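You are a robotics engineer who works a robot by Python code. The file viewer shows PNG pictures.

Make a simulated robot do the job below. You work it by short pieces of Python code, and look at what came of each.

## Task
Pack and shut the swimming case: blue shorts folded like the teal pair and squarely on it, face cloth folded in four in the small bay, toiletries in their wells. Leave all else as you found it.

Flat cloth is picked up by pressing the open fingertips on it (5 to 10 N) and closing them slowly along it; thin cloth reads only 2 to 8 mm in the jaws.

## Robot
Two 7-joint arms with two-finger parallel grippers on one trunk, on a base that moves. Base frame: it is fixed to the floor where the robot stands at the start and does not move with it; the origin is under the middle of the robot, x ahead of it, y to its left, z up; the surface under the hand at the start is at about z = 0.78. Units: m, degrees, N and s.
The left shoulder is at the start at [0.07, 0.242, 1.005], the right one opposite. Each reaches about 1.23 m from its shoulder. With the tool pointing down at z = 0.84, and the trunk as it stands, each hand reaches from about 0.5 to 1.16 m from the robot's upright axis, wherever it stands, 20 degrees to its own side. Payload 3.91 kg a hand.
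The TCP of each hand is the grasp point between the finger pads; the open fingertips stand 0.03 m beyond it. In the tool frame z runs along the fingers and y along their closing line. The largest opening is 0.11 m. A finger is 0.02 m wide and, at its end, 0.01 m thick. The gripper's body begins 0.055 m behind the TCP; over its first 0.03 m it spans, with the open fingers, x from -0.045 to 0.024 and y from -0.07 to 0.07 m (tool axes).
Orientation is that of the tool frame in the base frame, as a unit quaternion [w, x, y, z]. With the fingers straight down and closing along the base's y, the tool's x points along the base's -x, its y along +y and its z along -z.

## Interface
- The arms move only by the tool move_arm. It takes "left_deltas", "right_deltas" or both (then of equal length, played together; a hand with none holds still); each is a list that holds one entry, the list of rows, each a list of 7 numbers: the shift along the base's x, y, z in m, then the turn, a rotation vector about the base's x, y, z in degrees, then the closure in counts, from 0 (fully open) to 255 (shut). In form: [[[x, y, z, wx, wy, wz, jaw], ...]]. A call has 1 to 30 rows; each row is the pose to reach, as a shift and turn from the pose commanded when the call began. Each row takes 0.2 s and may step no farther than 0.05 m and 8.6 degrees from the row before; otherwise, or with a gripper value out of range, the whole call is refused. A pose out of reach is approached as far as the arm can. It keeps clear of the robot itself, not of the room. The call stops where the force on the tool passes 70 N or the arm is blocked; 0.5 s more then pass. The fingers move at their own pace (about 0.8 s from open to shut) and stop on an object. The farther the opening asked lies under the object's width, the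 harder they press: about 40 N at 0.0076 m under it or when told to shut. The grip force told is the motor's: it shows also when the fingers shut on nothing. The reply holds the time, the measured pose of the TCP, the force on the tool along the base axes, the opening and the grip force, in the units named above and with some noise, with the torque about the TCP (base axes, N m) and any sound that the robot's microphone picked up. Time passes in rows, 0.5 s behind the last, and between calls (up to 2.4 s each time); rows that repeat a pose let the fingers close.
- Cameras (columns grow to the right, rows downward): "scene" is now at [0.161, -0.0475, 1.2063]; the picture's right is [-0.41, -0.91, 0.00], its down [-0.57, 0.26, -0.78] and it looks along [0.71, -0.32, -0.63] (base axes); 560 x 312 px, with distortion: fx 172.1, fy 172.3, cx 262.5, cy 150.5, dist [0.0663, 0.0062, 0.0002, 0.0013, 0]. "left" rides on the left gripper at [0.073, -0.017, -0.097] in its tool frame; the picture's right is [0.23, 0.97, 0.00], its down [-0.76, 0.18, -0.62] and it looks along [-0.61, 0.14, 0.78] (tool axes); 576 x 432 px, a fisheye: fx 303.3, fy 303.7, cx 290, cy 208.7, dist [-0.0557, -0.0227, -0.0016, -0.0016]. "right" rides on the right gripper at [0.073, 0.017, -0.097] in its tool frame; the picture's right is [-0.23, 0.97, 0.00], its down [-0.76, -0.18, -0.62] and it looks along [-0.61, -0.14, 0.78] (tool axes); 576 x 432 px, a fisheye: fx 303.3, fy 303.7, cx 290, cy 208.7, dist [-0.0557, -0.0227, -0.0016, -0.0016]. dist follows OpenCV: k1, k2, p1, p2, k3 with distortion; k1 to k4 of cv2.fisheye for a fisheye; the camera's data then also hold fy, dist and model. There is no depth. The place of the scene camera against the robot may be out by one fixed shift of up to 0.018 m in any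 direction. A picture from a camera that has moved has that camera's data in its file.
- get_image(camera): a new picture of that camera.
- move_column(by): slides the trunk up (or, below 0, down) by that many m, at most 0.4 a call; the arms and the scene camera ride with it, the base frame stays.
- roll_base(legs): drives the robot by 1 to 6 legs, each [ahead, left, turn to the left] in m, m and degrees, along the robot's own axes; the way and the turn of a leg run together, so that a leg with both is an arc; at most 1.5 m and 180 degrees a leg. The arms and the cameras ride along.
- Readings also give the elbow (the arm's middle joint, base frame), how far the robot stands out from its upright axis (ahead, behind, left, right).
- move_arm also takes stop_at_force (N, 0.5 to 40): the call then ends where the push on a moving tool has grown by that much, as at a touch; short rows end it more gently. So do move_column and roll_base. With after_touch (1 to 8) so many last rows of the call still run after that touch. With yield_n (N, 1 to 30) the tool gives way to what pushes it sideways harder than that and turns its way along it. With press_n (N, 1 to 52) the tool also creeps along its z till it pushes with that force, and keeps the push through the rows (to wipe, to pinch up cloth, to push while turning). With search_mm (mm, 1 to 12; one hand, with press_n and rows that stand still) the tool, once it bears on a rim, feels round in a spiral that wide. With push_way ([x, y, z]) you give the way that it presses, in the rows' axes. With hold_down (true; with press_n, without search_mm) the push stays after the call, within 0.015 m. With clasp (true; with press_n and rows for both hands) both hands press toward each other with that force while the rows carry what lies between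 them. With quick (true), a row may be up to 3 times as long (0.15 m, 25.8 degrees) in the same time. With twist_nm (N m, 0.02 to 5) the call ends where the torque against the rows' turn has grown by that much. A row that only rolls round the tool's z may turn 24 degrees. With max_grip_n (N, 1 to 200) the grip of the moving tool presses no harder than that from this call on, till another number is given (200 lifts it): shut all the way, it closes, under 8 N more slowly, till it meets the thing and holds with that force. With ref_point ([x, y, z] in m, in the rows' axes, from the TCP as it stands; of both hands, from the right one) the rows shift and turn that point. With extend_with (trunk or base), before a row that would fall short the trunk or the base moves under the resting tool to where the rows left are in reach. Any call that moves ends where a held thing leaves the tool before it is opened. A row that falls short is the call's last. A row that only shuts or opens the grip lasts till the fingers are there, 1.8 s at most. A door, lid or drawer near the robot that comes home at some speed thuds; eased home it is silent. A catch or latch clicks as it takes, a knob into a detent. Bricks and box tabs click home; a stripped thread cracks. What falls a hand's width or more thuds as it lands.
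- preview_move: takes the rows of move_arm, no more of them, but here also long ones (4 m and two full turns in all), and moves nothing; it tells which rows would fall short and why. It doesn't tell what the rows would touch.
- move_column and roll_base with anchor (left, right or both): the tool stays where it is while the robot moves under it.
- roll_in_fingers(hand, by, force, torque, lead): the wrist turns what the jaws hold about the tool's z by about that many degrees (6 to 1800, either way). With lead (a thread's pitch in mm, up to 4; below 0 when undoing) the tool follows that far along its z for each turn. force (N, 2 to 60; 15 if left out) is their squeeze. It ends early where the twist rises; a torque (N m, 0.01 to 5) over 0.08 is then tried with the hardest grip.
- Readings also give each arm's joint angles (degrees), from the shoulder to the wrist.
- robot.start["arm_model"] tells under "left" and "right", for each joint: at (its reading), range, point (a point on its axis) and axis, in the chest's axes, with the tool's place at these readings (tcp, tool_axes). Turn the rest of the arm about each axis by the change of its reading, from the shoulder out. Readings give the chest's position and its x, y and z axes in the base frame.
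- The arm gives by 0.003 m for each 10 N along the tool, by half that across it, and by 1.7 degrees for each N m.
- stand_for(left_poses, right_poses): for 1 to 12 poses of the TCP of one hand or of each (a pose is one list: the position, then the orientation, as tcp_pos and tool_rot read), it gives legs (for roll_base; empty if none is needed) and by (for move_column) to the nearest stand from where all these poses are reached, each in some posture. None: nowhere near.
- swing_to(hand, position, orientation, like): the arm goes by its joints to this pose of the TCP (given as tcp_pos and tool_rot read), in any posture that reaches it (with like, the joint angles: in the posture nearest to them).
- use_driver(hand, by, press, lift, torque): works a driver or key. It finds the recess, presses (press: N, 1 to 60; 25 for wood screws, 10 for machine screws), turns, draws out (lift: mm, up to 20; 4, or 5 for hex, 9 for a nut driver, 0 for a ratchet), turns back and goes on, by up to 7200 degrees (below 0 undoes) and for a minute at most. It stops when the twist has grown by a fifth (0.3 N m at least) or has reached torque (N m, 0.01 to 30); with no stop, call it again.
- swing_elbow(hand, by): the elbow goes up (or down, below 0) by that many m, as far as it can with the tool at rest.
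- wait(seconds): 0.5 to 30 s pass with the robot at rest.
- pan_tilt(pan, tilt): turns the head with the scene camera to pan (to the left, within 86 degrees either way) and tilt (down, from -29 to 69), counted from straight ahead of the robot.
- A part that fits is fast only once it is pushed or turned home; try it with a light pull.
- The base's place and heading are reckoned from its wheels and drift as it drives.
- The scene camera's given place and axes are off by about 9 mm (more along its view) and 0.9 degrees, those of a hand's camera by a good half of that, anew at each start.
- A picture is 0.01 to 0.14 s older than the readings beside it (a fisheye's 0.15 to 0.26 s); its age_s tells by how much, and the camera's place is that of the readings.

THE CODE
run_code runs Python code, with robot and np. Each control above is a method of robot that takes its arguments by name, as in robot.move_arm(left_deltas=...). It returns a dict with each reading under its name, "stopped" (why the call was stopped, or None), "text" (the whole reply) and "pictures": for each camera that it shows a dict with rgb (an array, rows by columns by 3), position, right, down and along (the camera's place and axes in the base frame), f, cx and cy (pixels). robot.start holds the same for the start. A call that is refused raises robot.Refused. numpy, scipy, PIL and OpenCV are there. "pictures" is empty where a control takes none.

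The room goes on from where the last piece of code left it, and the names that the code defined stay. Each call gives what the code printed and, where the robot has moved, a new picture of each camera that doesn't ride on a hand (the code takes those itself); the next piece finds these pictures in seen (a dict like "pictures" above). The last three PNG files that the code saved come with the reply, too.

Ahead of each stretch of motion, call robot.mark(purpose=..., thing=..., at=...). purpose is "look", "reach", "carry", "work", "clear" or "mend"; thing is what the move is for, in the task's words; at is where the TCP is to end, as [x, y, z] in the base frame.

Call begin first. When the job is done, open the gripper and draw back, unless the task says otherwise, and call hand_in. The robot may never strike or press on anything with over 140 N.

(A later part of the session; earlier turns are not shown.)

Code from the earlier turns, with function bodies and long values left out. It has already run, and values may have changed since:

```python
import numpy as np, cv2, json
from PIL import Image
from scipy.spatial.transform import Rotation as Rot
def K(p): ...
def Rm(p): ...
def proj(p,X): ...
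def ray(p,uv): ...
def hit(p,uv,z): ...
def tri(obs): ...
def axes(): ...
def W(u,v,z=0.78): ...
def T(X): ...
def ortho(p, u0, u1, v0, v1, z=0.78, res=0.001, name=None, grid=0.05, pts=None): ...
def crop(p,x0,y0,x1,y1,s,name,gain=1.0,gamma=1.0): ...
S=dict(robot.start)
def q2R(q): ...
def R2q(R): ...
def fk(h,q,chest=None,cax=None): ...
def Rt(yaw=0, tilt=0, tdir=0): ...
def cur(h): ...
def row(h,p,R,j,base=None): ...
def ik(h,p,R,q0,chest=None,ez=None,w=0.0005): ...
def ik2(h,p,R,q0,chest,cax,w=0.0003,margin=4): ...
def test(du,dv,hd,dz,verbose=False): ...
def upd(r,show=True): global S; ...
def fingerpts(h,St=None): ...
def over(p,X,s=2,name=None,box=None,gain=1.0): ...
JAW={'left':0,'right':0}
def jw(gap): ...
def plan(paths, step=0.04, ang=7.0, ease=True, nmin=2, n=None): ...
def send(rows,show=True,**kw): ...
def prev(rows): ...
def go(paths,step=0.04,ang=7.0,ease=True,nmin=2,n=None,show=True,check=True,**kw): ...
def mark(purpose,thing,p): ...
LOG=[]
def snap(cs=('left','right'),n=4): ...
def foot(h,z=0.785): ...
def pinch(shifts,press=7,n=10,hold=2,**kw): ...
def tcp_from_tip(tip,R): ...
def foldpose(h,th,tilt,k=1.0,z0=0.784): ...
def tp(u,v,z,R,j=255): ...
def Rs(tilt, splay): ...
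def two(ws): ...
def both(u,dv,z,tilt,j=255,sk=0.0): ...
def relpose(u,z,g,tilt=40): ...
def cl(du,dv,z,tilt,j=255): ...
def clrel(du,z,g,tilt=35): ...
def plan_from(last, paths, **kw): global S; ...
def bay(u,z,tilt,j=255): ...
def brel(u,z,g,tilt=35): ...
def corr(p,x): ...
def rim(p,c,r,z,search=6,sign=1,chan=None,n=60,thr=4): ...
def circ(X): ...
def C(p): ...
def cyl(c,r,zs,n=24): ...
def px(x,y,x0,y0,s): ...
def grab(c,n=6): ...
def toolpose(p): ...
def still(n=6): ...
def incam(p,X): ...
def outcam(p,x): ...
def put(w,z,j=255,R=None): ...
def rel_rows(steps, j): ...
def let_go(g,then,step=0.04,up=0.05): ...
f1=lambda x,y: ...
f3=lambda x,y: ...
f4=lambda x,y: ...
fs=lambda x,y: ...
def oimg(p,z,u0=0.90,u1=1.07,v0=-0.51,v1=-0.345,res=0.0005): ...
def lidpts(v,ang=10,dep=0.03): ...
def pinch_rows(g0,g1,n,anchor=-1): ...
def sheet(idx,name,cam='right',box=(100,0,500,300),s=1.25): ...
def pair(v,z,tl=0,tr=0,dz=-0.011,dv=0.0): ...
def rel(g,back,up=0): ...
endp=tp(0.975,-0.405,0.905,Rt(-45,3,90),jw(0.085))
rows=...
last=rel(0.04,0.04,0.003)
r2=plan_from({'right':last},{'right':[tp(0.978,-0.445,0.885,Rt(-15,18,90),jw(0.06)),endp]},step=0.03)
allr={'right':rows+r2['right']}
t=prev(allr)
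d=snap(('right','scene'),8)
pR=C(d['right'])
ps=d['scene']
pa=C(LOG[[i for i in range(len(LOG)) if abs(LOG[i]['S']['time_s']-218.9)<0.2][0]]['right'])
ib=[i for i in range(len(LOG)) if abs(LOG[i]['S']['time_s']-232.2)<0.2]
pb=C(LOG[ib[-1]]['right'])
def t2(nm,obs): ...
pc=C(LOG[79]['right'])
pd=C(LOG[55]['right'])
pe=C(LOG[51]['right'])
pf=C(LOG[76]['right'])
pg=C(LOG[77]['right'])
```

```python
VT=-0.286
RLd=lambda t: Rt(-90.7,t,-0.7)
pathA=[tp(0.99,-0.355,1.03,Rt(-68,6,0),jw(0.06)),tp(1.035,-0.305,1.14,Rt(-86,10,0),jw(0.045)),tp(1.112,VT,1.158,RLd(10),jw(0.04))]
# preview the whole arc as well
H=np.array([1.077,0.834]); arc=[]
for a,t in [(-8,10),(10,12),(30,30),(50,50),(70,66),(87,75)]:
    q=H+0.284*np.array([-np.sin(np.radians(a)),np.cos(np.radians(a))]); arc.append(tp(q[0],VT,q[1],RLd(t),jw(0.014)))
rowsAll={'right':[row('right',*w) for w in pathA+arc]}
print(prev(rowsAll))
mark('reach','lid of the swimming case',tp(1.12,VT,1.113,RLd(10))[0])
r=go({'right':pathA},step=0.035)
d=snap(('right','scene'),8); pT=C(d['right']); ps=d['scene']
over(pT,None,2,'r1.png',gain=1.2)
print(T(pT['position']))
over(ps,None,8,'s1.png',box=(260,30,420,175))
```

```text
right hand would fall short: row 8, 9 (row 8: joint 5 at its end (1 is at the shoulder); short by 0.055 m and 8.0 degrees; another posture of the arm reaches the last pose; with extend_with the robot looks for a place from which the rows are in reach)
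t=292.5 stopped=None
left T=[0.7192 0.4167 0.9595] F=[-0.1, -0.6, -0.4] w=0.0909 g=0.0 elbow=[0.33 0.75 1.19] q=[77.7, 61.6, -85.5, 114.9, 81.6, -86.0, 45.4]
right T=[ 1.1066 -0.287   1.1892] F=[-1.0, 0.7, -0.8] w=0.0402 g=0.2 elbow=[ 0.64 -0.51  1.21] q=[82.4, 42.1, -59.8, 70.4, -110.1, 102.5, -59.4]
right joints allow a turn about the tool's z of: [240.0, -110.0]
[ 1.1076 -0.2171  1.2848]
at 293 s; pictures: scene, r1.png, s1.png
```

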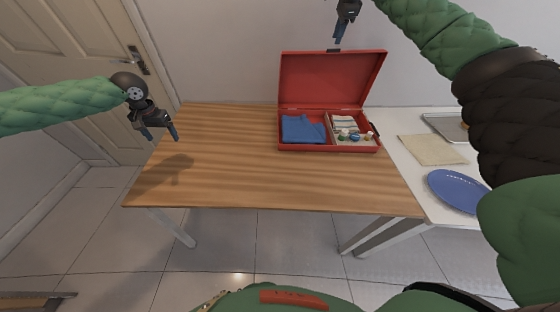

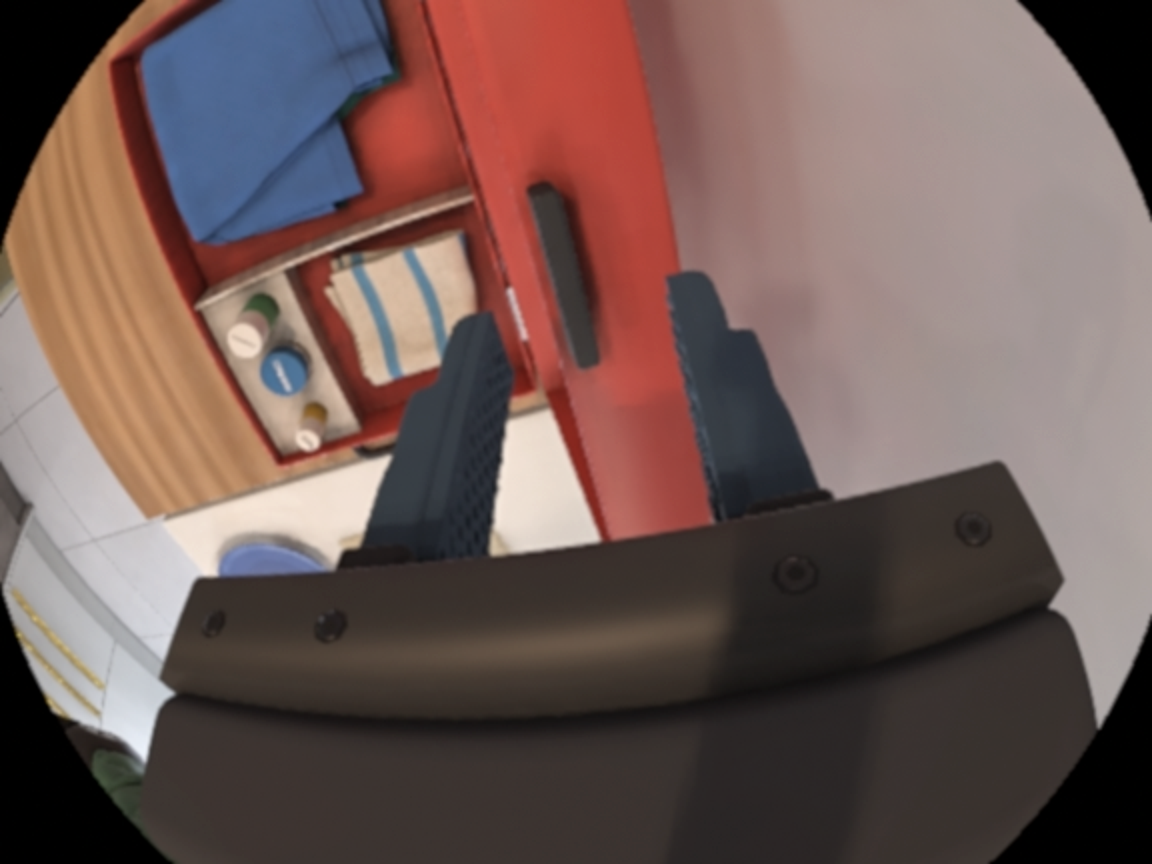

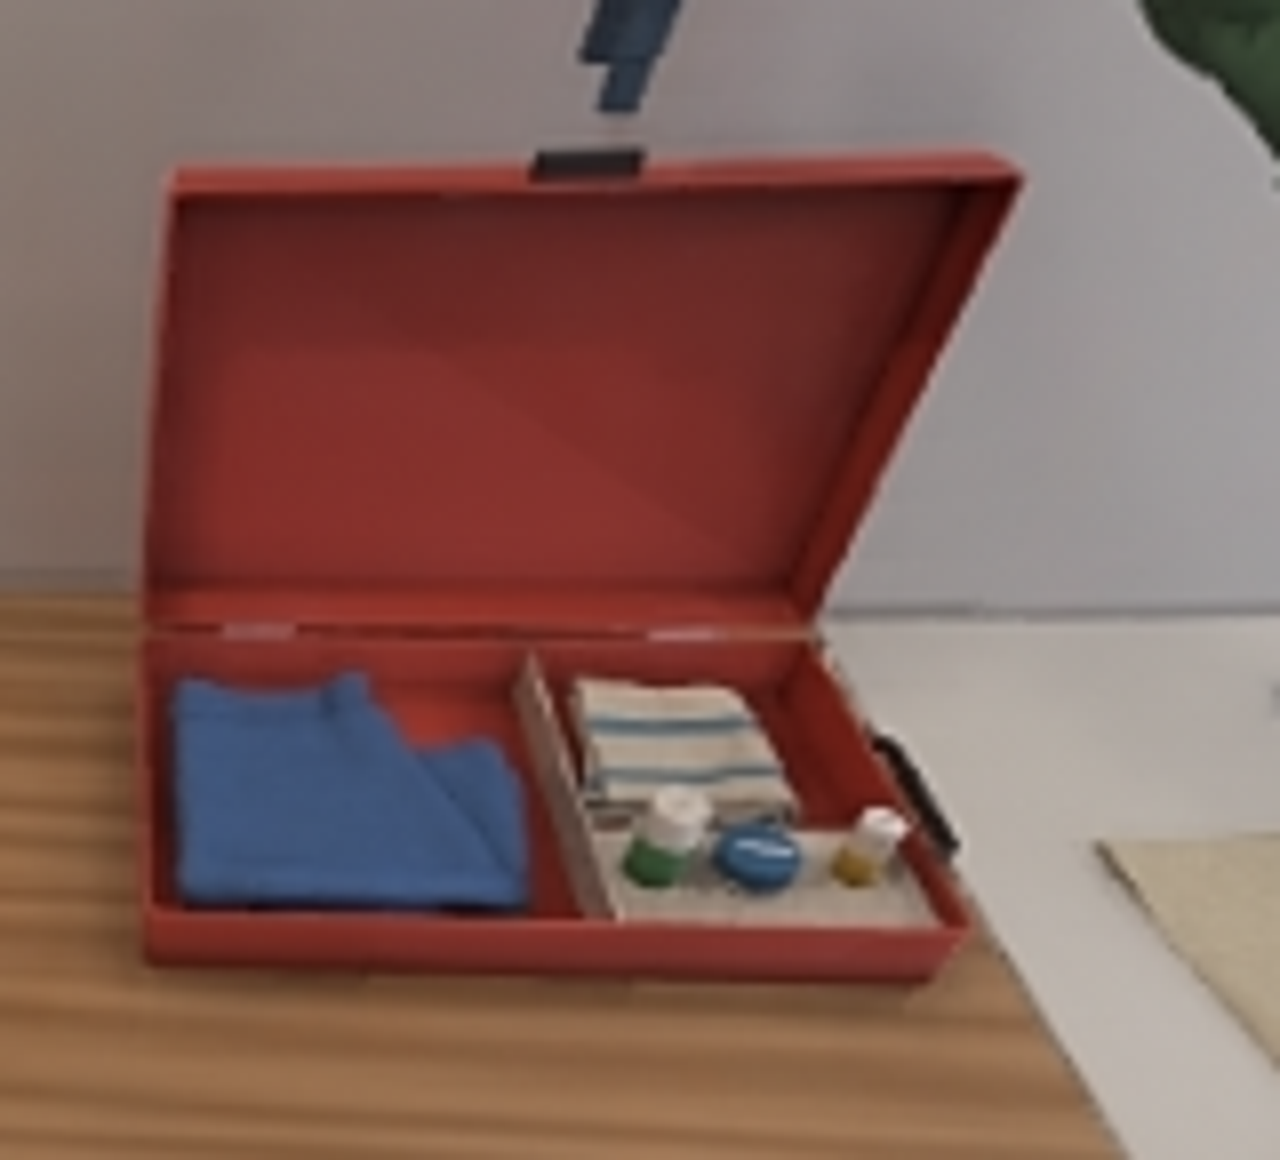

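```python
over(pT,None,10,'r2.png',box=(235,75,345,200),gain=1.6)
t2('top far right',[(pa,(513.3,57.3)),(pb,(544.5,296.3)),(pT,(299.5,182))])
t2('top near right',[(pa,(508.5,55.4)),(pT,(289.5,183.5))])
t2('top far left',[(pb,(558.6,275.4)),(pT,(276,90.5))])
for z in (1.120,1.124,1.128):
    print(z,np.round(T(hit(pT,[(263.5,93),(275.5,90),(289,183),(299,181.5)],z)),4).tolist())
am=robot.start['arm_model']['right']
print(type(am)); print(am if not isinstance(am,dict) else {k:am[k] for k in am})
```

```text
top far right [ 1.1151 -0.3195  1.1229] [0.0028, 0.0028, 0.0021]
top near right [ 1.1088 -0.3187  1.1265] [0.0, 0.0]
top far left [ 1.1162 -0.2601  1.1207] [0.0008, 0.0008]
1.12 [[1.1089, -0.2608, 1.12], [1.1158, -0.261, 1.12], [1.1088, -0.3229, 1.12], [1.1153, -0.3239, 1.12]]
1.124 [[1.1089, -0.2597, 1.124], [1.1156, -0.2599, 1.124], [1.1088, -0.3204, 1.124], [1.1152, -0.3213, 1.124]]
1.128 [[1.1089, -0.2587, 1.128], [1.1154, -0.2589, 1.128], [1.1088, -0.3178, 1.128], [1.115, -0.3187, 1.128]]
<class 'dict'>
{'at': [83.83, 73.35, -54.45, 123.46, -74.58, 115.23, -127.04], 'range': [[-66.0, 170.0], [-23.0, 147.0], [-147.0, 147.0], [2.0, 144.0], [-164.0, 164.0], [-115.0, 115.0], [-172.0, 172.0]], 'point': [[0.0614, -0.1538, 0.0016], [0.0614, -0.2404, 0.0018], [0.1076, -0.3959, -0.0025], [0.2465, -0.7499, 0.0061], [0.3583, -0.6592, 0.0846], [0.541, -0.4136, 0.2314], [0.5419, -0.4138, 0.1764]], 'axis': [[0.0, -1.0, 0.0021], [-0.099, -0.002, -0.9951], [0.2851, -0.9581, -0.0264], [-0.4737, -0.1648, 0.8652], [0.5381, 0.7236, 0.4324], [-0.7981, 0.6024, -0.0149], [0.016, -0.0035, -0.9999]], 'slides': [False, False, False, False, False, False, False], 'tcp': [0.544, -0.4142, 0.0414], 'tool_axes': [[-0.9999, 0.0, -0.016], [0.0, 1.0, -0.0035], [0.016, -0.0035, -0.9999]]}
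at 293 s; pictures: r2.png
```

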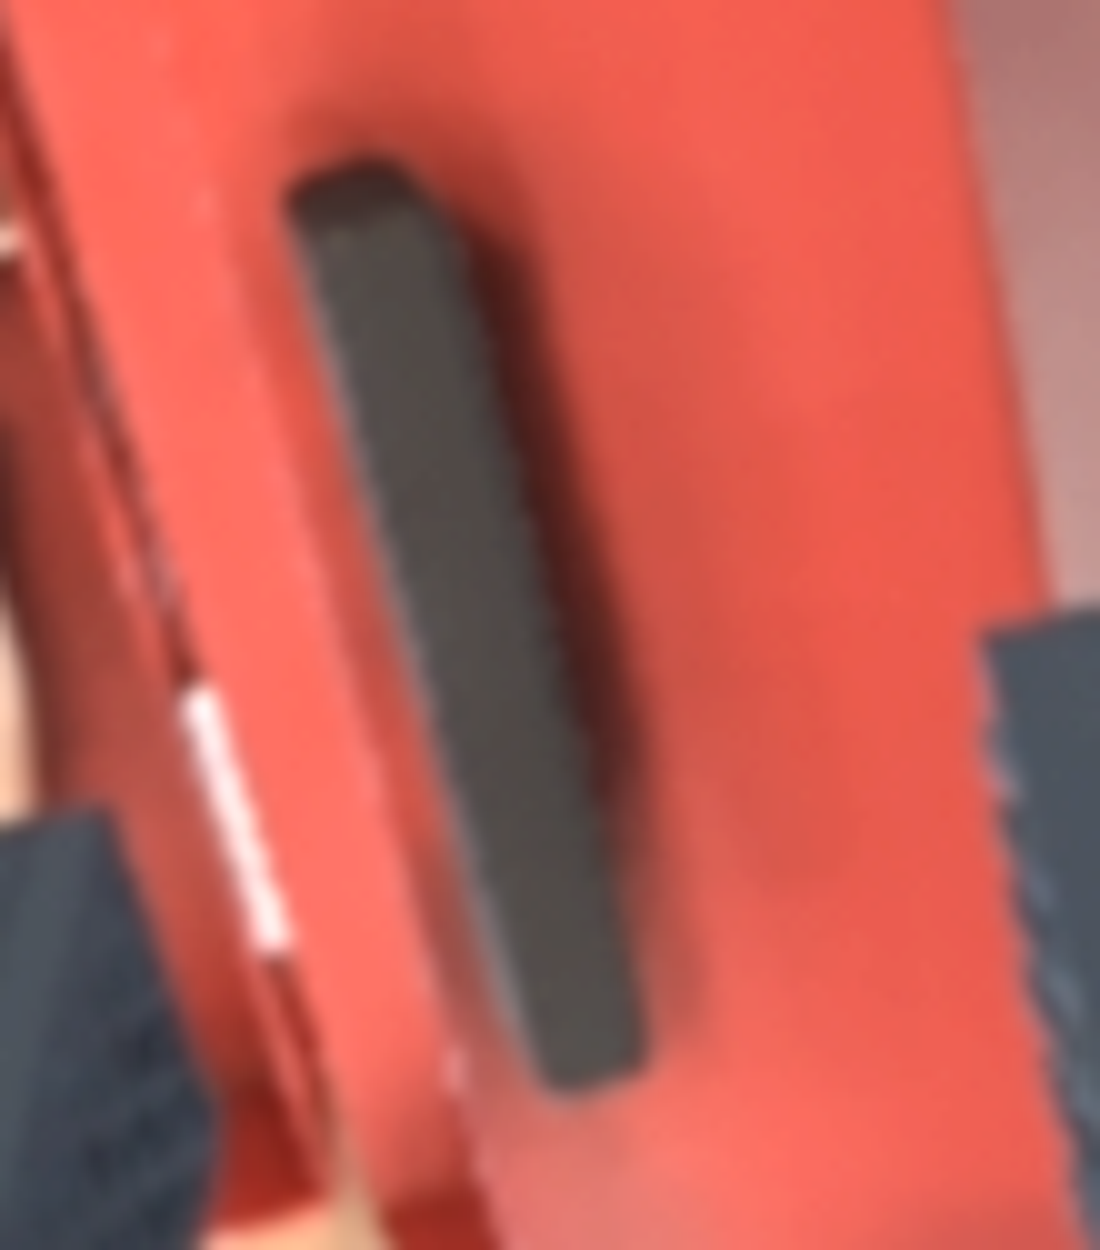

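```python
ims=[]
for nm,p_ in [('pT',pT),('pb',pb),('pa',pa),('53',C(LOG[53]['right'])),('72',C(LOG[72]['right']))]:
    I1=ortho(p_,1.05,1.10,-0.45,-0.25,z=0.835,res=0.0004,grid=0.01)
    I2=ortho(p_,0.77,0.82,-0.45,-0.25,z=0.835,res=0.0004,grid=0.01)
    ims.append((I1,I2)); print(nm,np.round(T(p_['position']),3))
w,h=ims[0][0].size; M=Image.new('RGB',(2*w+10,(h+6)*len(ims)))
for k,(a1,a2) in enumerate(ims): M.paste(a1,(0,k*(h+6))); M.paste(a2,(w+10,k*(h+6)))
M=M.resize((int(M.width*1.6),int(M.height*1.6)),Image.BICUBIC); M.save('m1.png')
from scipy.optimize import least_squares
q_at=np.array(am['at']); PT=np.array(am['point']); AX=np.array(am['axis']); RG=np.array(am['range'])
def fk(q):
    Rm=np.eye(3); t=np.zeros(3); pts=[]
    for i in range(7):
        pts.append(Rm@PT[i]+t)
        Ri=Rot.from_rotvec(AX[i]*np.radians(q[i]-q_at[i])).as_matrix()
        t=t+Rm@(PT[i]-Ri@PT[i]); Rm=Rm@Ri
    return Rm@np.array(am['tcp'])+t, Rm@np.array(am['tool_axes']).T, np.array(pts)
cp=np.array(S['chest position'] if 'chest position' in S else S['chest_position']); ca=np.array(S['chest axes'] if 'chest axes' in S else S['chest_axes']).T
qk=[k for k in S if 'right' in k and 'joint' in k and 'angle' in k][0]; q0=np.array(S[qk])
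p_,R_,pts=fk(q0); print(ca@p_+cp-cur('right')[0], np.degrees((Rot.from_matrix(ca@R_)*cur('right')[1].inv()).magnitude()), T(ca@pts[3]+cp))
def ik(pose,qi,dz=0,ez=None):
    def f(q):
        p,Rm,pts=fk(q); e=[*(ca@p+cp+[0,0,dz]-pose[0])*100,*(Rot.from_matrix(ca@Rm)*pose[1].inv()).as_rotvec()*20]
        e.append(((ca@pts[3]+cp)[2]+dz-ez)*20)
        return np.r_[e,(q-qi)*1e-4]
    s=least_squares(f,qi); return s.x,np.abs(s.fun[:7]).max()
for dz in (0,-0.15,-0.3):
  for tl in (75,):
    for ez in (0.95,1.0,1.05,1.1,1.15,1.2,1.25):
        q,e=ik(tp(0.79,-0.29,0.846,RLd(tl)),np.array([60,50,-80,120,-150,60,-20.]),dz,ez)
        print(dz,tl,ez,np.round(q),round(e,3),np.round(T(ca@fk(q)[2][3]+cp+[0,0,dz]),2))
```

```text
pT [ 1.108 -0.217  1.285]
pb [0.692 0.091 1.298]
pa [ 0.958 -0.338  1.304]
53 [ 0.983 -0.236  1.02 ]
72 [0.545 0.101 1.007]
[-0.0081  0.0052  0.0085] 0.529514305159785 [ 0.6468 -0.5036  1.2125]
0 75 0.95 [  -3.   58.  -28.  127. -207.   55.   -8.] 0.0 [ 0.26 -0.67  0.95]
0 75 1.0 [   6.   64.  -40.  127. -208.   59.    1.] 0.0 [ 0.3  -0.69  1.  ]
0 75 1.05 [  20.   69.  -58.  127. -209.   62.    9.] 0.0 [ 0.34 -0.7   1.05]
0 75 1.1 [  40.   72.  -82.  127. -209.   66.   16.] 0.0 [ 0.39 -0.71  1.1 ]
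0 75 1.15 [  64.   71. -109.  127. -209.   70.   24.] 0.0 [ 0.43 -0.7   1.15]
0 75 1.2 [  84.   67. -131.  127. -208.   74.   32.] 0.0 [ 0.48 -0.68  1.2 ]
0 75 1.25 [  96.   61. -148.  127. -206.   78.   40.] 0.0 [ 0.53 -0.64  1.25]
-0.15 75 0.95 [  20.   74.  -43.  138. -191.   66.   -3.] 0.0 [ 0.34 -0.72  0.95]
-0.15 75 1.0 [  41.   78.  -67.  138. -192.   67.    4.] 0.0 [ 0.36 -0.73  1.  ]
-0.15 75 1.05 [  72.   79.  -99.  138. -193.   68.   11.] 0.0 [ 0.39 -0.73  1.05]
-0.15 75 1.1 [  98.   76. -128.  138. -194.   70.   18.] 0.0 [ 0.41 -0.72  1.1 ]
-0.15 75 1.15 [ 114.   71. -147.  138. -194.   72.   25.] 0.0 [ 0.44 -0.7   1.15]
-0.15 75 1.2 [ 122.   65. -158.  138. -194.   73.   33.] 0.0 [ 0.47 -0.68  1.2 ]
-0.15 75 1.25 [ 127.   58. -166.  138. -194.   75.   41.] 0.0 [ 0.5  -0.64  1.25]
-0.3 75 0.95 [  93.   82. -101.  143. -172.   69.   -0.] 0.0 [ 0.36 -0.74  0.95]
-0.3 75 1.0 [ 125.   80. -135.  143. -173.   68.    6.] 0.0 [ 0.37 -0.73  1.  ]
-0.3 75 1.05 [ 141.   75. -152.  143. -174.   67.   12.] 0.0 [ 0.38 -0.72  1.05]
-0.3 75 1.1 [ 148.   70. -162.  143. -175.   67.   19.] 0.0 [ 0.39 -0.71  1.1 ]
-0.3 75 1.15 [ 152.   64. -168.  143. -176.   66.   26.] 0.0 [ 0.4  -0.68  1.15]
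-0.3 75 1.2 [ 154.   57. -173.  143. -178.   66.   34.] 0.0 [ 0.41 -0.65  1.2 ]
-0.3 75 1.25 [ 155.   50. -177.  143. -179.   66.   42.] 0.0 [ 0.42 -0.61  1.25]
at 293 s; pictures: m1.png
```

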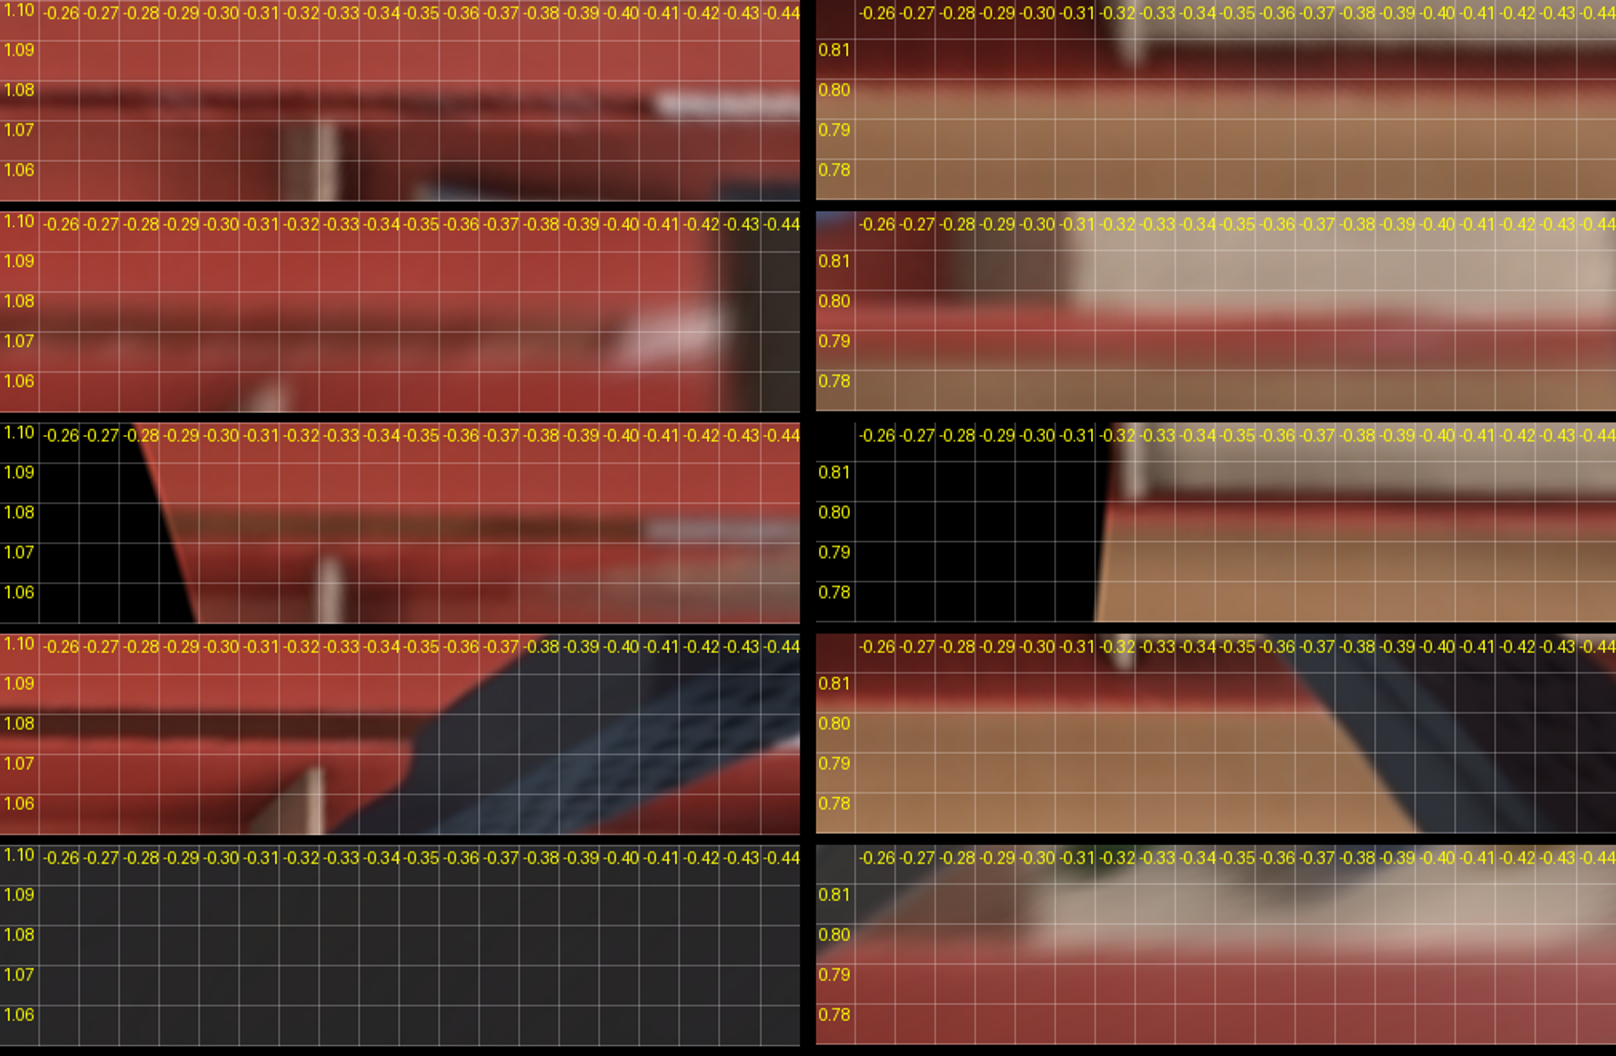

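```python
H=np.array([1.0745,0.835]); VT=-0.290
def lidpose(al,t,g,s=0.0105,c=0.0):
    a=np.radians(al); tt=np.radians(t)
    rh=np.array([-np.sin(a),np.cos(a)]); nh=np.array([np.cos(a),np.sin(a)])
    E=H+0.2925*rh+0.007*nh
    ez=np.array([np.sin(tt),-np.cos(tt)]); ey=np.array([np.cos(tt),np.sin(tt)])
    Pl=E+s*ez-c*ey; M=Pl+ey*g/2
    return tp(M[0],VT,M[1],RLd(t),jw(g))
def clear(al,t,g,s,c):
    # finger-tip corners in the lid's axes (radial from the front wall, normal from the rim plane)
    a=np.radians(al); tt=np.radians(t)
    rh=np.array([-np.sin(a),np.cos(a)]); nh=np.array([np.cos(a),np.sin(a)])
    ez=np.array([np.sin(tt),-np.cos(tt)]); ey=np.array([np.cos(tt),np.sin(tt)])
    Pl=0.2925*rh+0.007*nh+s*ez-c*ey
    return [(round((q@rh-0.2785)*1000,1),round(q@nh*1000,1)) for q in (Pl-0.01*ey,Pl,Pl+g*ey,Pl+(g+0.01)*ey)]
sched=[(-5.3,4,0.020,0.010,0.0075),(5,8,0.014,0.0105,0.004),(15,16,0.013,0.0105,0.003),(25,25,0.013,0.0105,0.002),(35,35,0.013,0.0105,0.001),
       (40,40,0.045,0.0105,0),(44,42,0.085,0.0105,0),(55,43,0.088,0.011,0),(70,43,0.088,0.0115,0),(80,43,0.088,0.012,0),(90,43,0.088,0.012,0),(91.5,43,0.088,0.012,0)]
for x in sched: print(x,clear(*x))
print(prev({'right':[row('right',*lidpose(*x)) for x in sched]}))
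q=q0.copy()
for x in sched:
    q,e=ik(lidpose(*x),q,0,1.2-0.1*(x[0]+5)/95); print(x[0],np.round(q),round(e,3))
```

```text
(-5.3, 4, 0.02, 0.01, 0.0075) [(np.float64(1.3), np.float64(-8.7)), (np.float64(2.9), np.float64(1.2)), (np.float64(6.2), np.float64(21.0)), (np.float64(7.8), np.float64(30.8))]
(5, 8, 0.014, 0.0105, 0.004) [(np.float64(2.8), np.float64(-6.4)), (np.float64(3.3), np.float64(3.6)), (np.float64(4.0), np.float64(17.5)), (np.float64(4.6), np.float64(27.5))]
(15, 16, 0.013, 0.0105, 0.003) [(np.float64(3.3), np.float64(-5.8)), (np.float64(3.4), np.float64(4.2)), (np.float64(3.7), np.float64(17.2)), (np.float64(3.9), np.float64(27.2))]
(25, 25, 0.013, 0.0105, 0.002) [(np.float64(3.5), np.float64(-5.0)), (np.float64(3.5), np.float64(5.0)), (np.float64(3.5), np.float64(18.0)), (np.float64(3.5), np.float64(28.0))]
(35, 35, 0.013, 0.0105, 0.001) [(np.float64(3.5), np.float64(-4.0)), (np.float64(3.5), np.float64(6.0)), (np.float64(3.5), np.float64(19.0)), (np.float64(3.5), np.float64(29.0))]
(40, 40, 0.045, 0.0105, 0) [(np.float64(3.5), np.float64(-3.0)), (np.float64(3.5), np.float64(7.0)), (np.float64(3.5), np.float64(52.0)), (np.float64(3.5), np.float64(62.0))]
(44, 42, 0.085, 0.0105, 0) [(np.float64(3.9), np.float64(-3.4)), (np.float64(3.5), np.float64(6.6)), (np.float64(0.5), np.float64(91.6)), (np.float64(0.2), np.float64(101.6))]
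(55, 43, 0.088, 0.011, 0) [(np.float64(5.3), np.float64(-5.1)), (np.float64(3.2), np.float64(4.7)), (np.float64(-15.1), np.float64(90.8)), (np.float64(-17.1), np.float64(100.6))]
(70, 43, 0.088, 0.0115, 0) [(np.float64(8.3), np.float64(-7.1)), (np.float64(3.8), np.float64(1.8)), (np.float64(-36.2), np.float64(80.2)), (np.float64(-40.7), np.float64(89.1))]
(80, 43, 0.088, 0.012, 0) [(np.float64(10.4), np.float64(-8.2)), (np.float64(4.4), np.float64(-0.2)), (np.float64(-48.5), np.float64(70.1)), (np.float64(-54.6), np.float64(78.0))]
(90, 43, 0.088, 0.012, 0) [(np.float64(13.1), np.float64(-8.6)), (np.float64(5.8), np.float64(-1.8)), (np.float64(-58.5), np.float64(58.2)), (np.float64(-65.9), np.float64(65.1))]
(91.5, 43, 0.088, 0.012, 0) [(np.float64(13.5), np.float64(-8.6)), (np.float64(6.0), np.float64(-2.0)), (np.float64(-59.9), np.float64(56.3)), (np.float64(-67.3), np.float64(62.9))]
every row is in reach
-5.3 [  81.   40.  -62.   64. -108.  103.  -62.] 0.0
5 [  79.   47.  -61.   78. -107.  101.  -55.] 0.0
15 [  75.   53.  -61.   92. -109.   95.  -48.] 0.0
25 [  71.   60.  -60.  105. -115.   89.  -42.] 0.0
35 [  64.   65.  -58.  116. -125.   81.  -35.] 0.0
40 [  61.   67.  -57.  119. -130.   78.  -33.] 0.0
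44 [  60.   67.  -56.  120. -132.   77.  -32.] 0.0
55 [  53.   69.  -55.  124. -137.   75.  -28.] 0.0
70 [  45.   71.  -55.  127. -144.   72.  -23.] 0.0
80 [  41.   71.  -57.  127. -150.   69.  -20.] 0.0
90 [  40.   71.  -61.  126. -155.   65.  -17.] 0.0
91.5 [  40.   70.  -62.  125. -156.   65.  -17.] 0.0
at 293 s; pictures: scene
```

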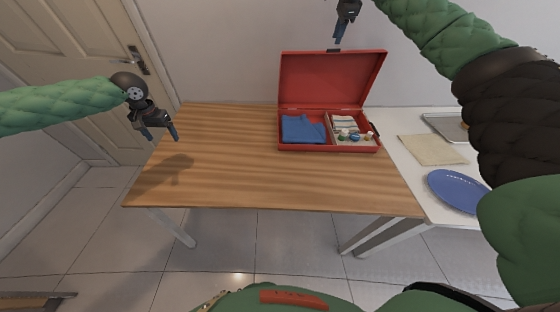

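```python
print('lid back edge',T(hit(pT,[(340,135),(328,65)],1.107)))
w0=lidpose(*sched[0])
tip0=T(w0[0]+w0[1].apply([0,0,0.03])); print(tip0)
mark('reach','lid of the swimming case',w0[0])
r=go({'right':[tp(tip0[0],VT,1.136,RLd(5),jw(0.024)),w0]},step=0.01,stop_at_force=5)
print(foot('right'))
d=snap(('right','scene'),6); p_=C(d['right']); ps=d['scene']
over(p_,None,2,'r1.png',gain=1.3)
over(ps,None,16,'s1.png',box=(310,20,365,65),gain=1.3)
```

```text
lid back edge [[ 1.1502 -0.3055  1.107 ]
 [ 1.1511 -0.2566  1.107 ]]
[ 1.1117 -0.29    1.1158]
t=294.9 stopped=None
left T=[0.7192 0.4167 0.9595] F=[-0.4, 0.2, 0.0] w=0.0909 g=0.1 elbow=[0.33 0.75 1.19] q=[77.7, 61.6, -85.5, 114.9, 81.6, -86.0, 45.4]
right T=[ 1.1112 -0.2887  1.145 ] F=[-0.6, -0.7, 1.0] w=0.0198 g=0.1 elbow=[ 0.65 -0.5   1.2 ] q=[80.8, 40.8, -60.9, 66.6, -108.5, 103.9, -60.5]
right joints allow a turn about the tool's z of: [240.0, -110.0]
[[ 1.1035 -0.2786  1.1144]
 [ 1.1033 -0.2986  1.1144]
 [ 1.0935 -0.2785  1.1137]
 [ 1.1232 -0.2788  1.1158]
 [ 1.123  -0.2988  1.1158]
 [ 1.1332 -0.2789  1.1165]]
at 295 s; pictures: scene, r1.png, s1.png
```

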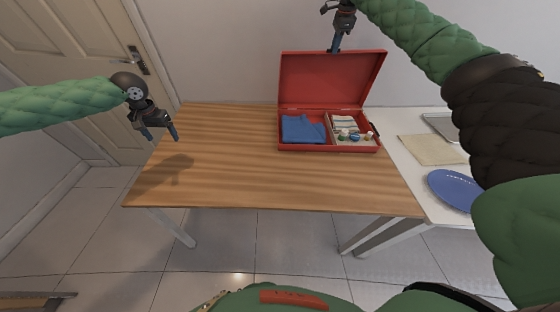

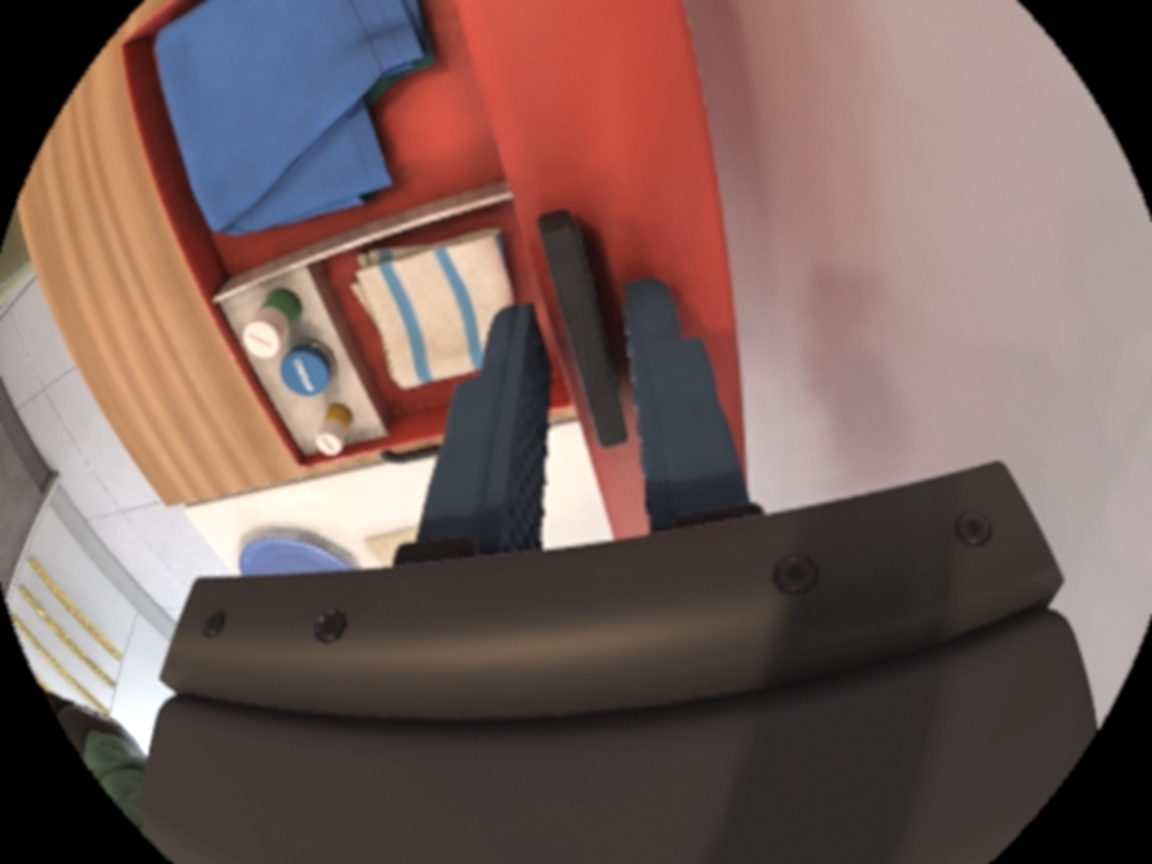

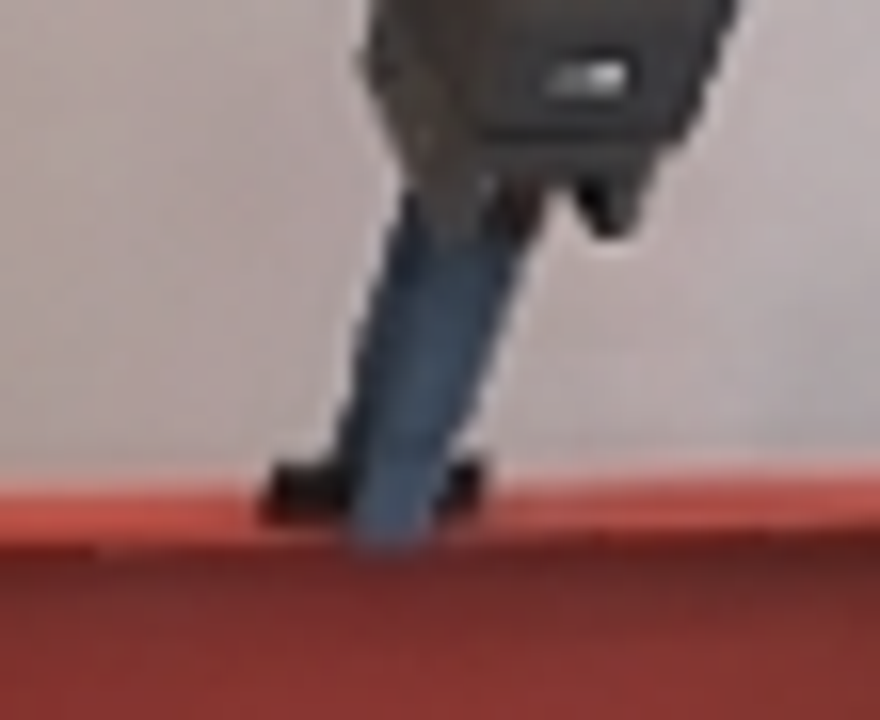

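```python
SA=np.array(sched,float)
def at(al,gmin=None):
    v=[np.interp(al,SA[:,0],SA[:,k]) for k in range(1,5)]
    return lidpose(al,*v)
als=[-4.3,-2.5,0.2,3.5,7.5,11.5,15.5,19.5,23.5,27.5,31,33.5,35]
rows=[]
for k,al in enumerate(als):
    p,R,j=at(al)
    j=jw(0.0165) if k<1 else jw(0.013)
    rows.append(row('right',p,R,j))
mark('work','lid of the swimming case',lidpose(*sched[-2])[0])
t=prev({'right':rows}); assert 'every row is in reach' in t,t
r=send({'right':rows})
print(r['text'][-200:]); print([l for l in r['text'].split('\n') if 'sound' in l.lower() or 'hear' in l.lower()])
print(T(np.array(S['right_wrist_force'])),T(np.array(S['right_moment'])))
d=snap(('right','scene'),4); p_=C(d['right']); ps=d['scene']
over(p_,None,2,'r1.png',gain=1.3)
```

```text
t=297.9 stopped=None
left T=[0.7194 0.4169 0.9619] F=[-0.3, 0.8, -0.4] w=0.0909 g=0.1 elbow=[0.33 0.75 1.19] q=[77.7, 61.4, -85.5, 114.5, 81.6, -86.0, 45.2]
right T=[ 0.9038 -0.2915  1.0967] F=[-1.1, 0.1, 0.1] w=0.0131 g=0.8 elbow=[ 0.48 -0.67  1.16] q=[63.8, 65.8, -57.5, 117.0, -124.8, 81.8, -34.4]
right joints allow a turn about the tool's z of: [250.0, -140.0]

stands out: [0.81, 0.27, 0.784, 0.818]
chest position: [0.0791, -0.0336, 1.2497]
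chest axes: [[0.9612, -0.2757, -0.008], [0.2757, 0.9612, 0.0005], [0.0076, -0.0027, 1.0]]
head pan, tilt: [-6.1, 48.0]
[]
[-1.0456 -0.3561  0.1   ] [0.0183 0.0081 0.01  ]
at 298 s; pictures: scene, r1.png
```

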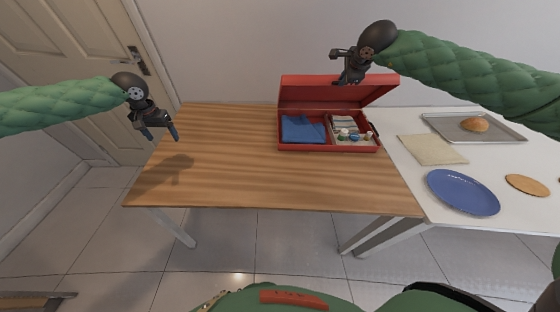

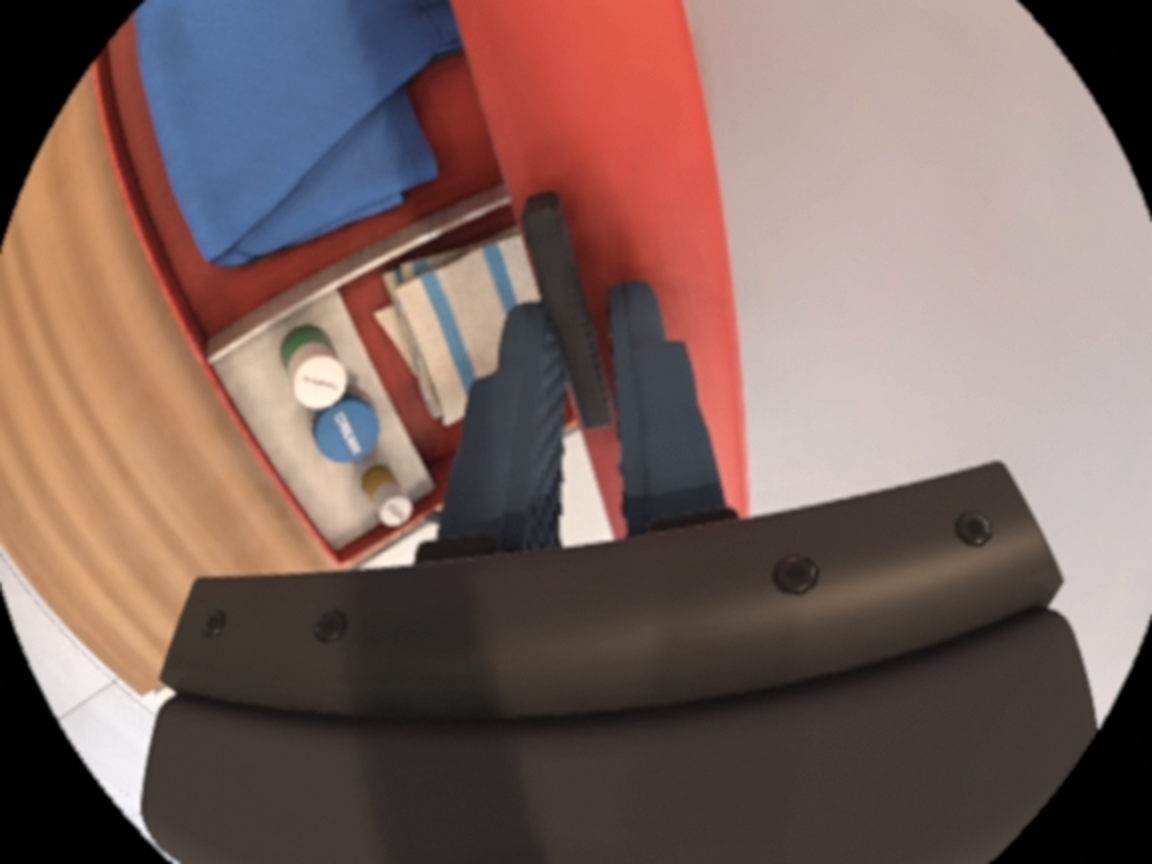

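```python
st2=[(36.4,36,0.027,0.011,0),(38.2,37.5,0.046,0.0112,0),(40.2,39,0.066,0.0114,0),(42.5,40.5,0.084,0.0115,0),(45.5,42,0.095,0.0115,0),
     (49,43,0.095,0.0115,0),(53,43,0.095,0.0115,0),(57.5,43,0.095,0.0115,0),(62,43,0.095,0.0118,0),(66.5,43,0.095,0.012,0),(71,43,0.095,0.012,0),
     (75,43,0.095,0.012,0),(78.5,43,0.095,0.012,0),(81.5,43,0.095,0.012,0),(84,43,0.095,0.012,0),(85.5,43,0.095,0.012,0)]
for x in st2[:6]: print(x[0],[tuple(map(float,c_)) for c_ in clear(*x)])
rows=[row('right',*lidpose(*x)) for x in st2]
t=prev({'right':rows}); assert 'every row is in reach' in t,t
r=send({'right':rows}); txt1=r['text']
print(T(np.array(S['right_wrist_force'])))
d=snap(('right','scene'),4); p_=C(d['right']); ps=d['scene']
over(p_,None,2,'r1.png',gain=1.3)
over(ps,None,8,'s1.png',box=(260,70,420,175))
print([k for k in r if k not in S or 'sound' in k]); print(txt1[:160])
```

```text
36.4 [(3.1, -3.1), (3.0, 6.9), (2.8, 33.9), (2.7, 43.9)]
38.2 [(2.9, -3.1), (2.8, 6.9), (2.2, 52.9), (2.1, 62.9)]
40.2 [(2.8, -3.2), (2.6, 6.8), (1.2, 72.7), (1.0, 82.7)]
42.5 [(2.9, -3.4), (2.5, 6.6), (-0.4, 90.5), (-0.8, 100.5)]
45.5 [(3.1, -3.7), (2.5, 6.3), (-3.3, 101.1), (-3.9, 111.1)]
49 [(3.6, -4.1), (2.6, 5.8), (-7.4, 100.3), (-8.4, 110.2)]
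t=301.4 stopped=None
left T=[0.7195 0.4168 0.9619] F=[0.7, 0.5, -1.0] w=0.0909 g=0.0 elbow=[0.33 0.75 1.19] q=[77.6, 61.4, -85.5, 114.4, 81.6, -86.0, 45.2]
right T=[ 0.8063 -0.2896  0.9105] F=[-1.6, 1.3, -2.3] w=0.0958 g=2.1 elbow=[ 0.4  -0.71  1.12] q=[45.5, 72.0, -65.0, 127.3, -152.5, 66.3, -16.6]
right joints allow a turn about the tool's z of: [240.0, -160.0]
[-1.9904  0.5368 -2.3   ]
[]
time_s: 301.4
left_tcp_pos: [0.8268, 0.0881, 0.9619]
left_tool_rot: [0.002, 0.206, 0.978, -0.003]
left_wrist_force: [0.7, 0.5, -1.0]
left_moment: [-0.01, 0.01,
at 301 s; pictures: scene, r1.png, s1.png
```

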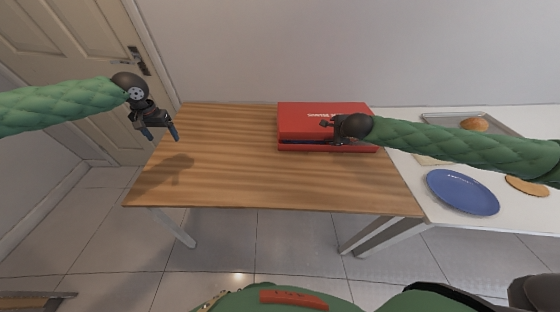

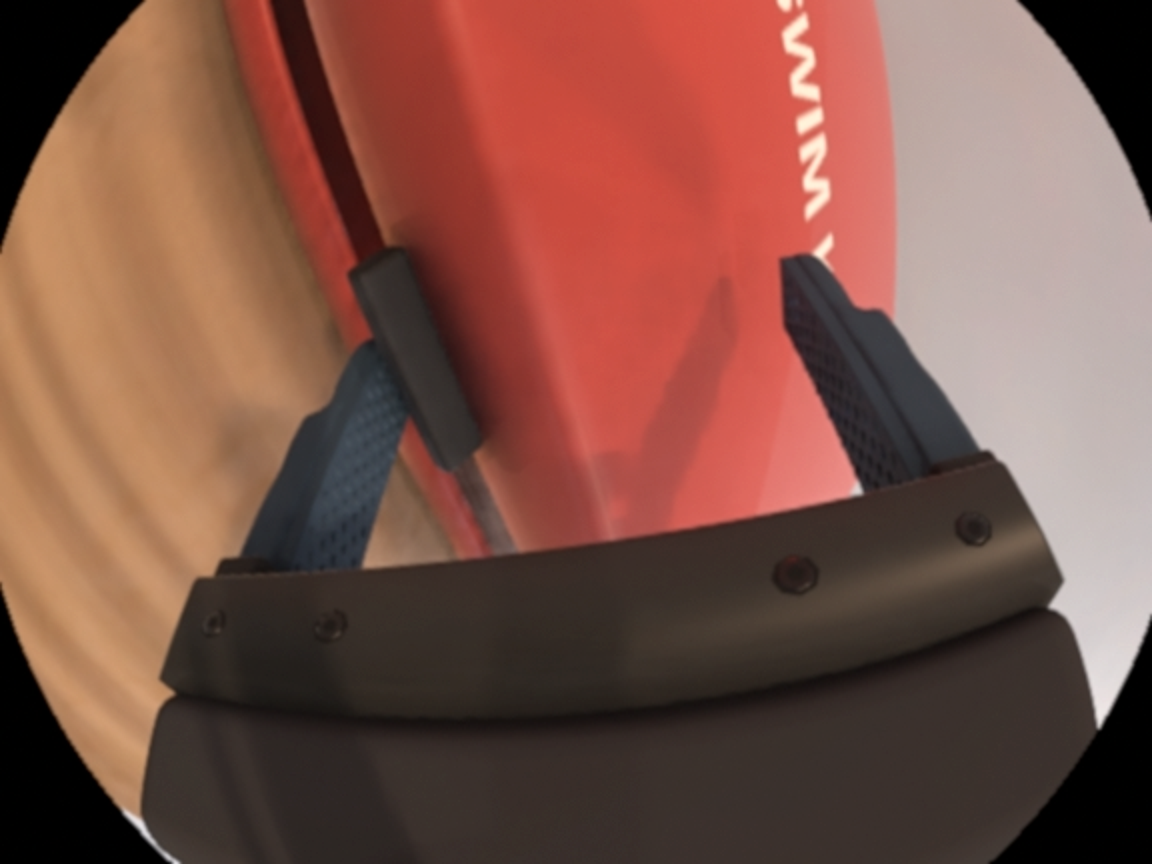

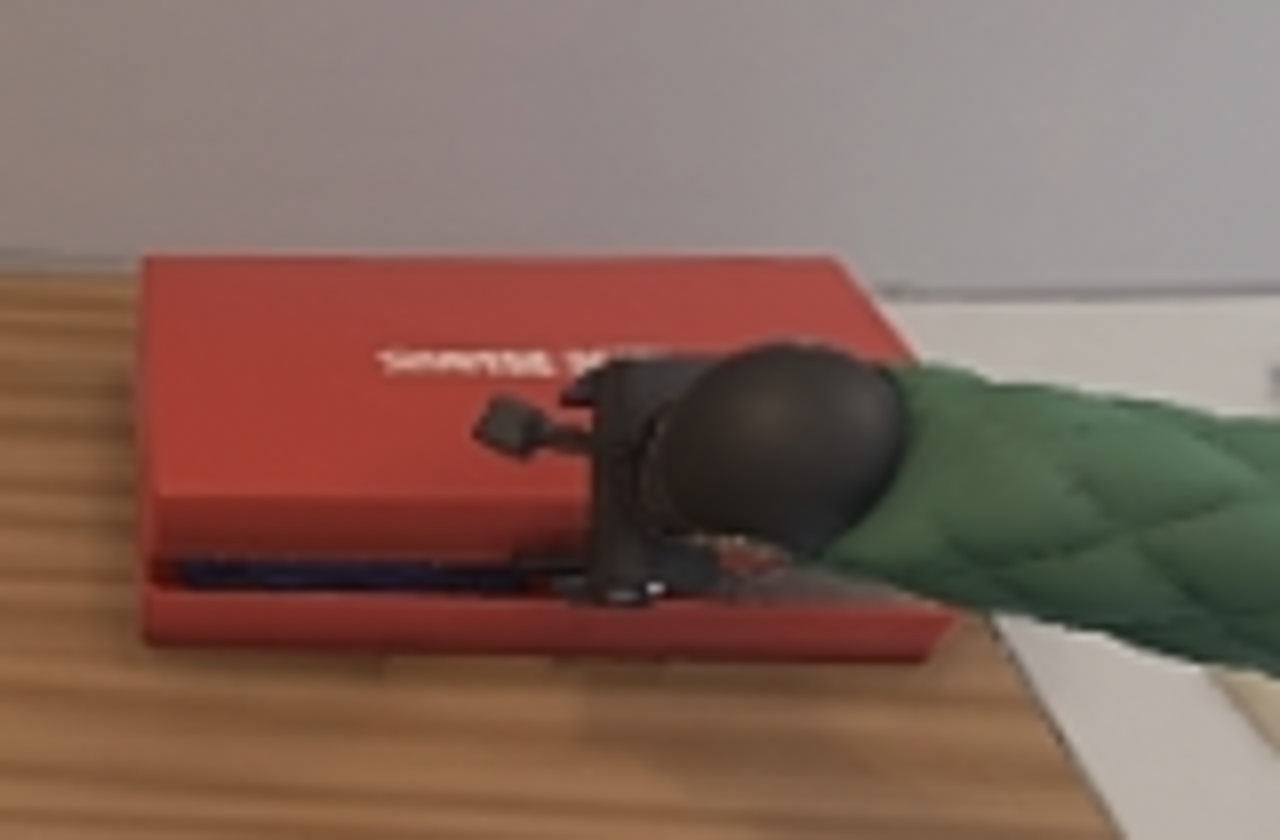

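```python
st3=[(a,43,0.095,0.012,0) for a in (86.4,87.4,88.3,89.1,89.8,90.5,91.2,91.8)]
rows=[row('right',*lidpose(*x)) for x in st3]
for rw in rows: rw[6]=JAW['right']
t=prev({'right':rows}); assert 'every row is in reach' in t,t
r=send({'right':rows},stop_at_force=8); txt2=r['text']
print(T(np.array(S['right_wrist_force'])))
print([l for l in (txt1+'\n'+txt2).split('\n') if any(w in l.lower() for w in ('sound','thud','click','heard','microphone'))])
d=snap(('right','scene'),6); p_=C(d['right']); ps=d['scene']
over(p_,None,2,'r1.png',gain=1.3)
over(ps,None,8,'s1.png',box=(260,70,420,175))
```

```text
t=304.0 stopped=None
left T=[0.7194 0.4169 0.9618] F=[0.3, 0.2, -0.4] w=0.0909 g=0.0 elbow=[0.33 0.75 1.19] q=[77.6, 61.4, -85.5, 114.4, 81.6, -86.0, 45.2]
right T=[ 0.8031 -0.2881  0.8775] F=[0.1, 0.0, 0.5] w=0.0953 g=0.0 elbow=[ 0.4  -0.7   1.11] q=[43.1, 71.0, -65.8, 125.9, -155.9, 64.7, -15.2]
right joints allow a turn about the tool's z of: [230.0, -170.0]
heard: click
[0.0914 0.0407 0.5   ]
['heard: click']
at 304 s; pictures: scene, r1.png, s1.png
```

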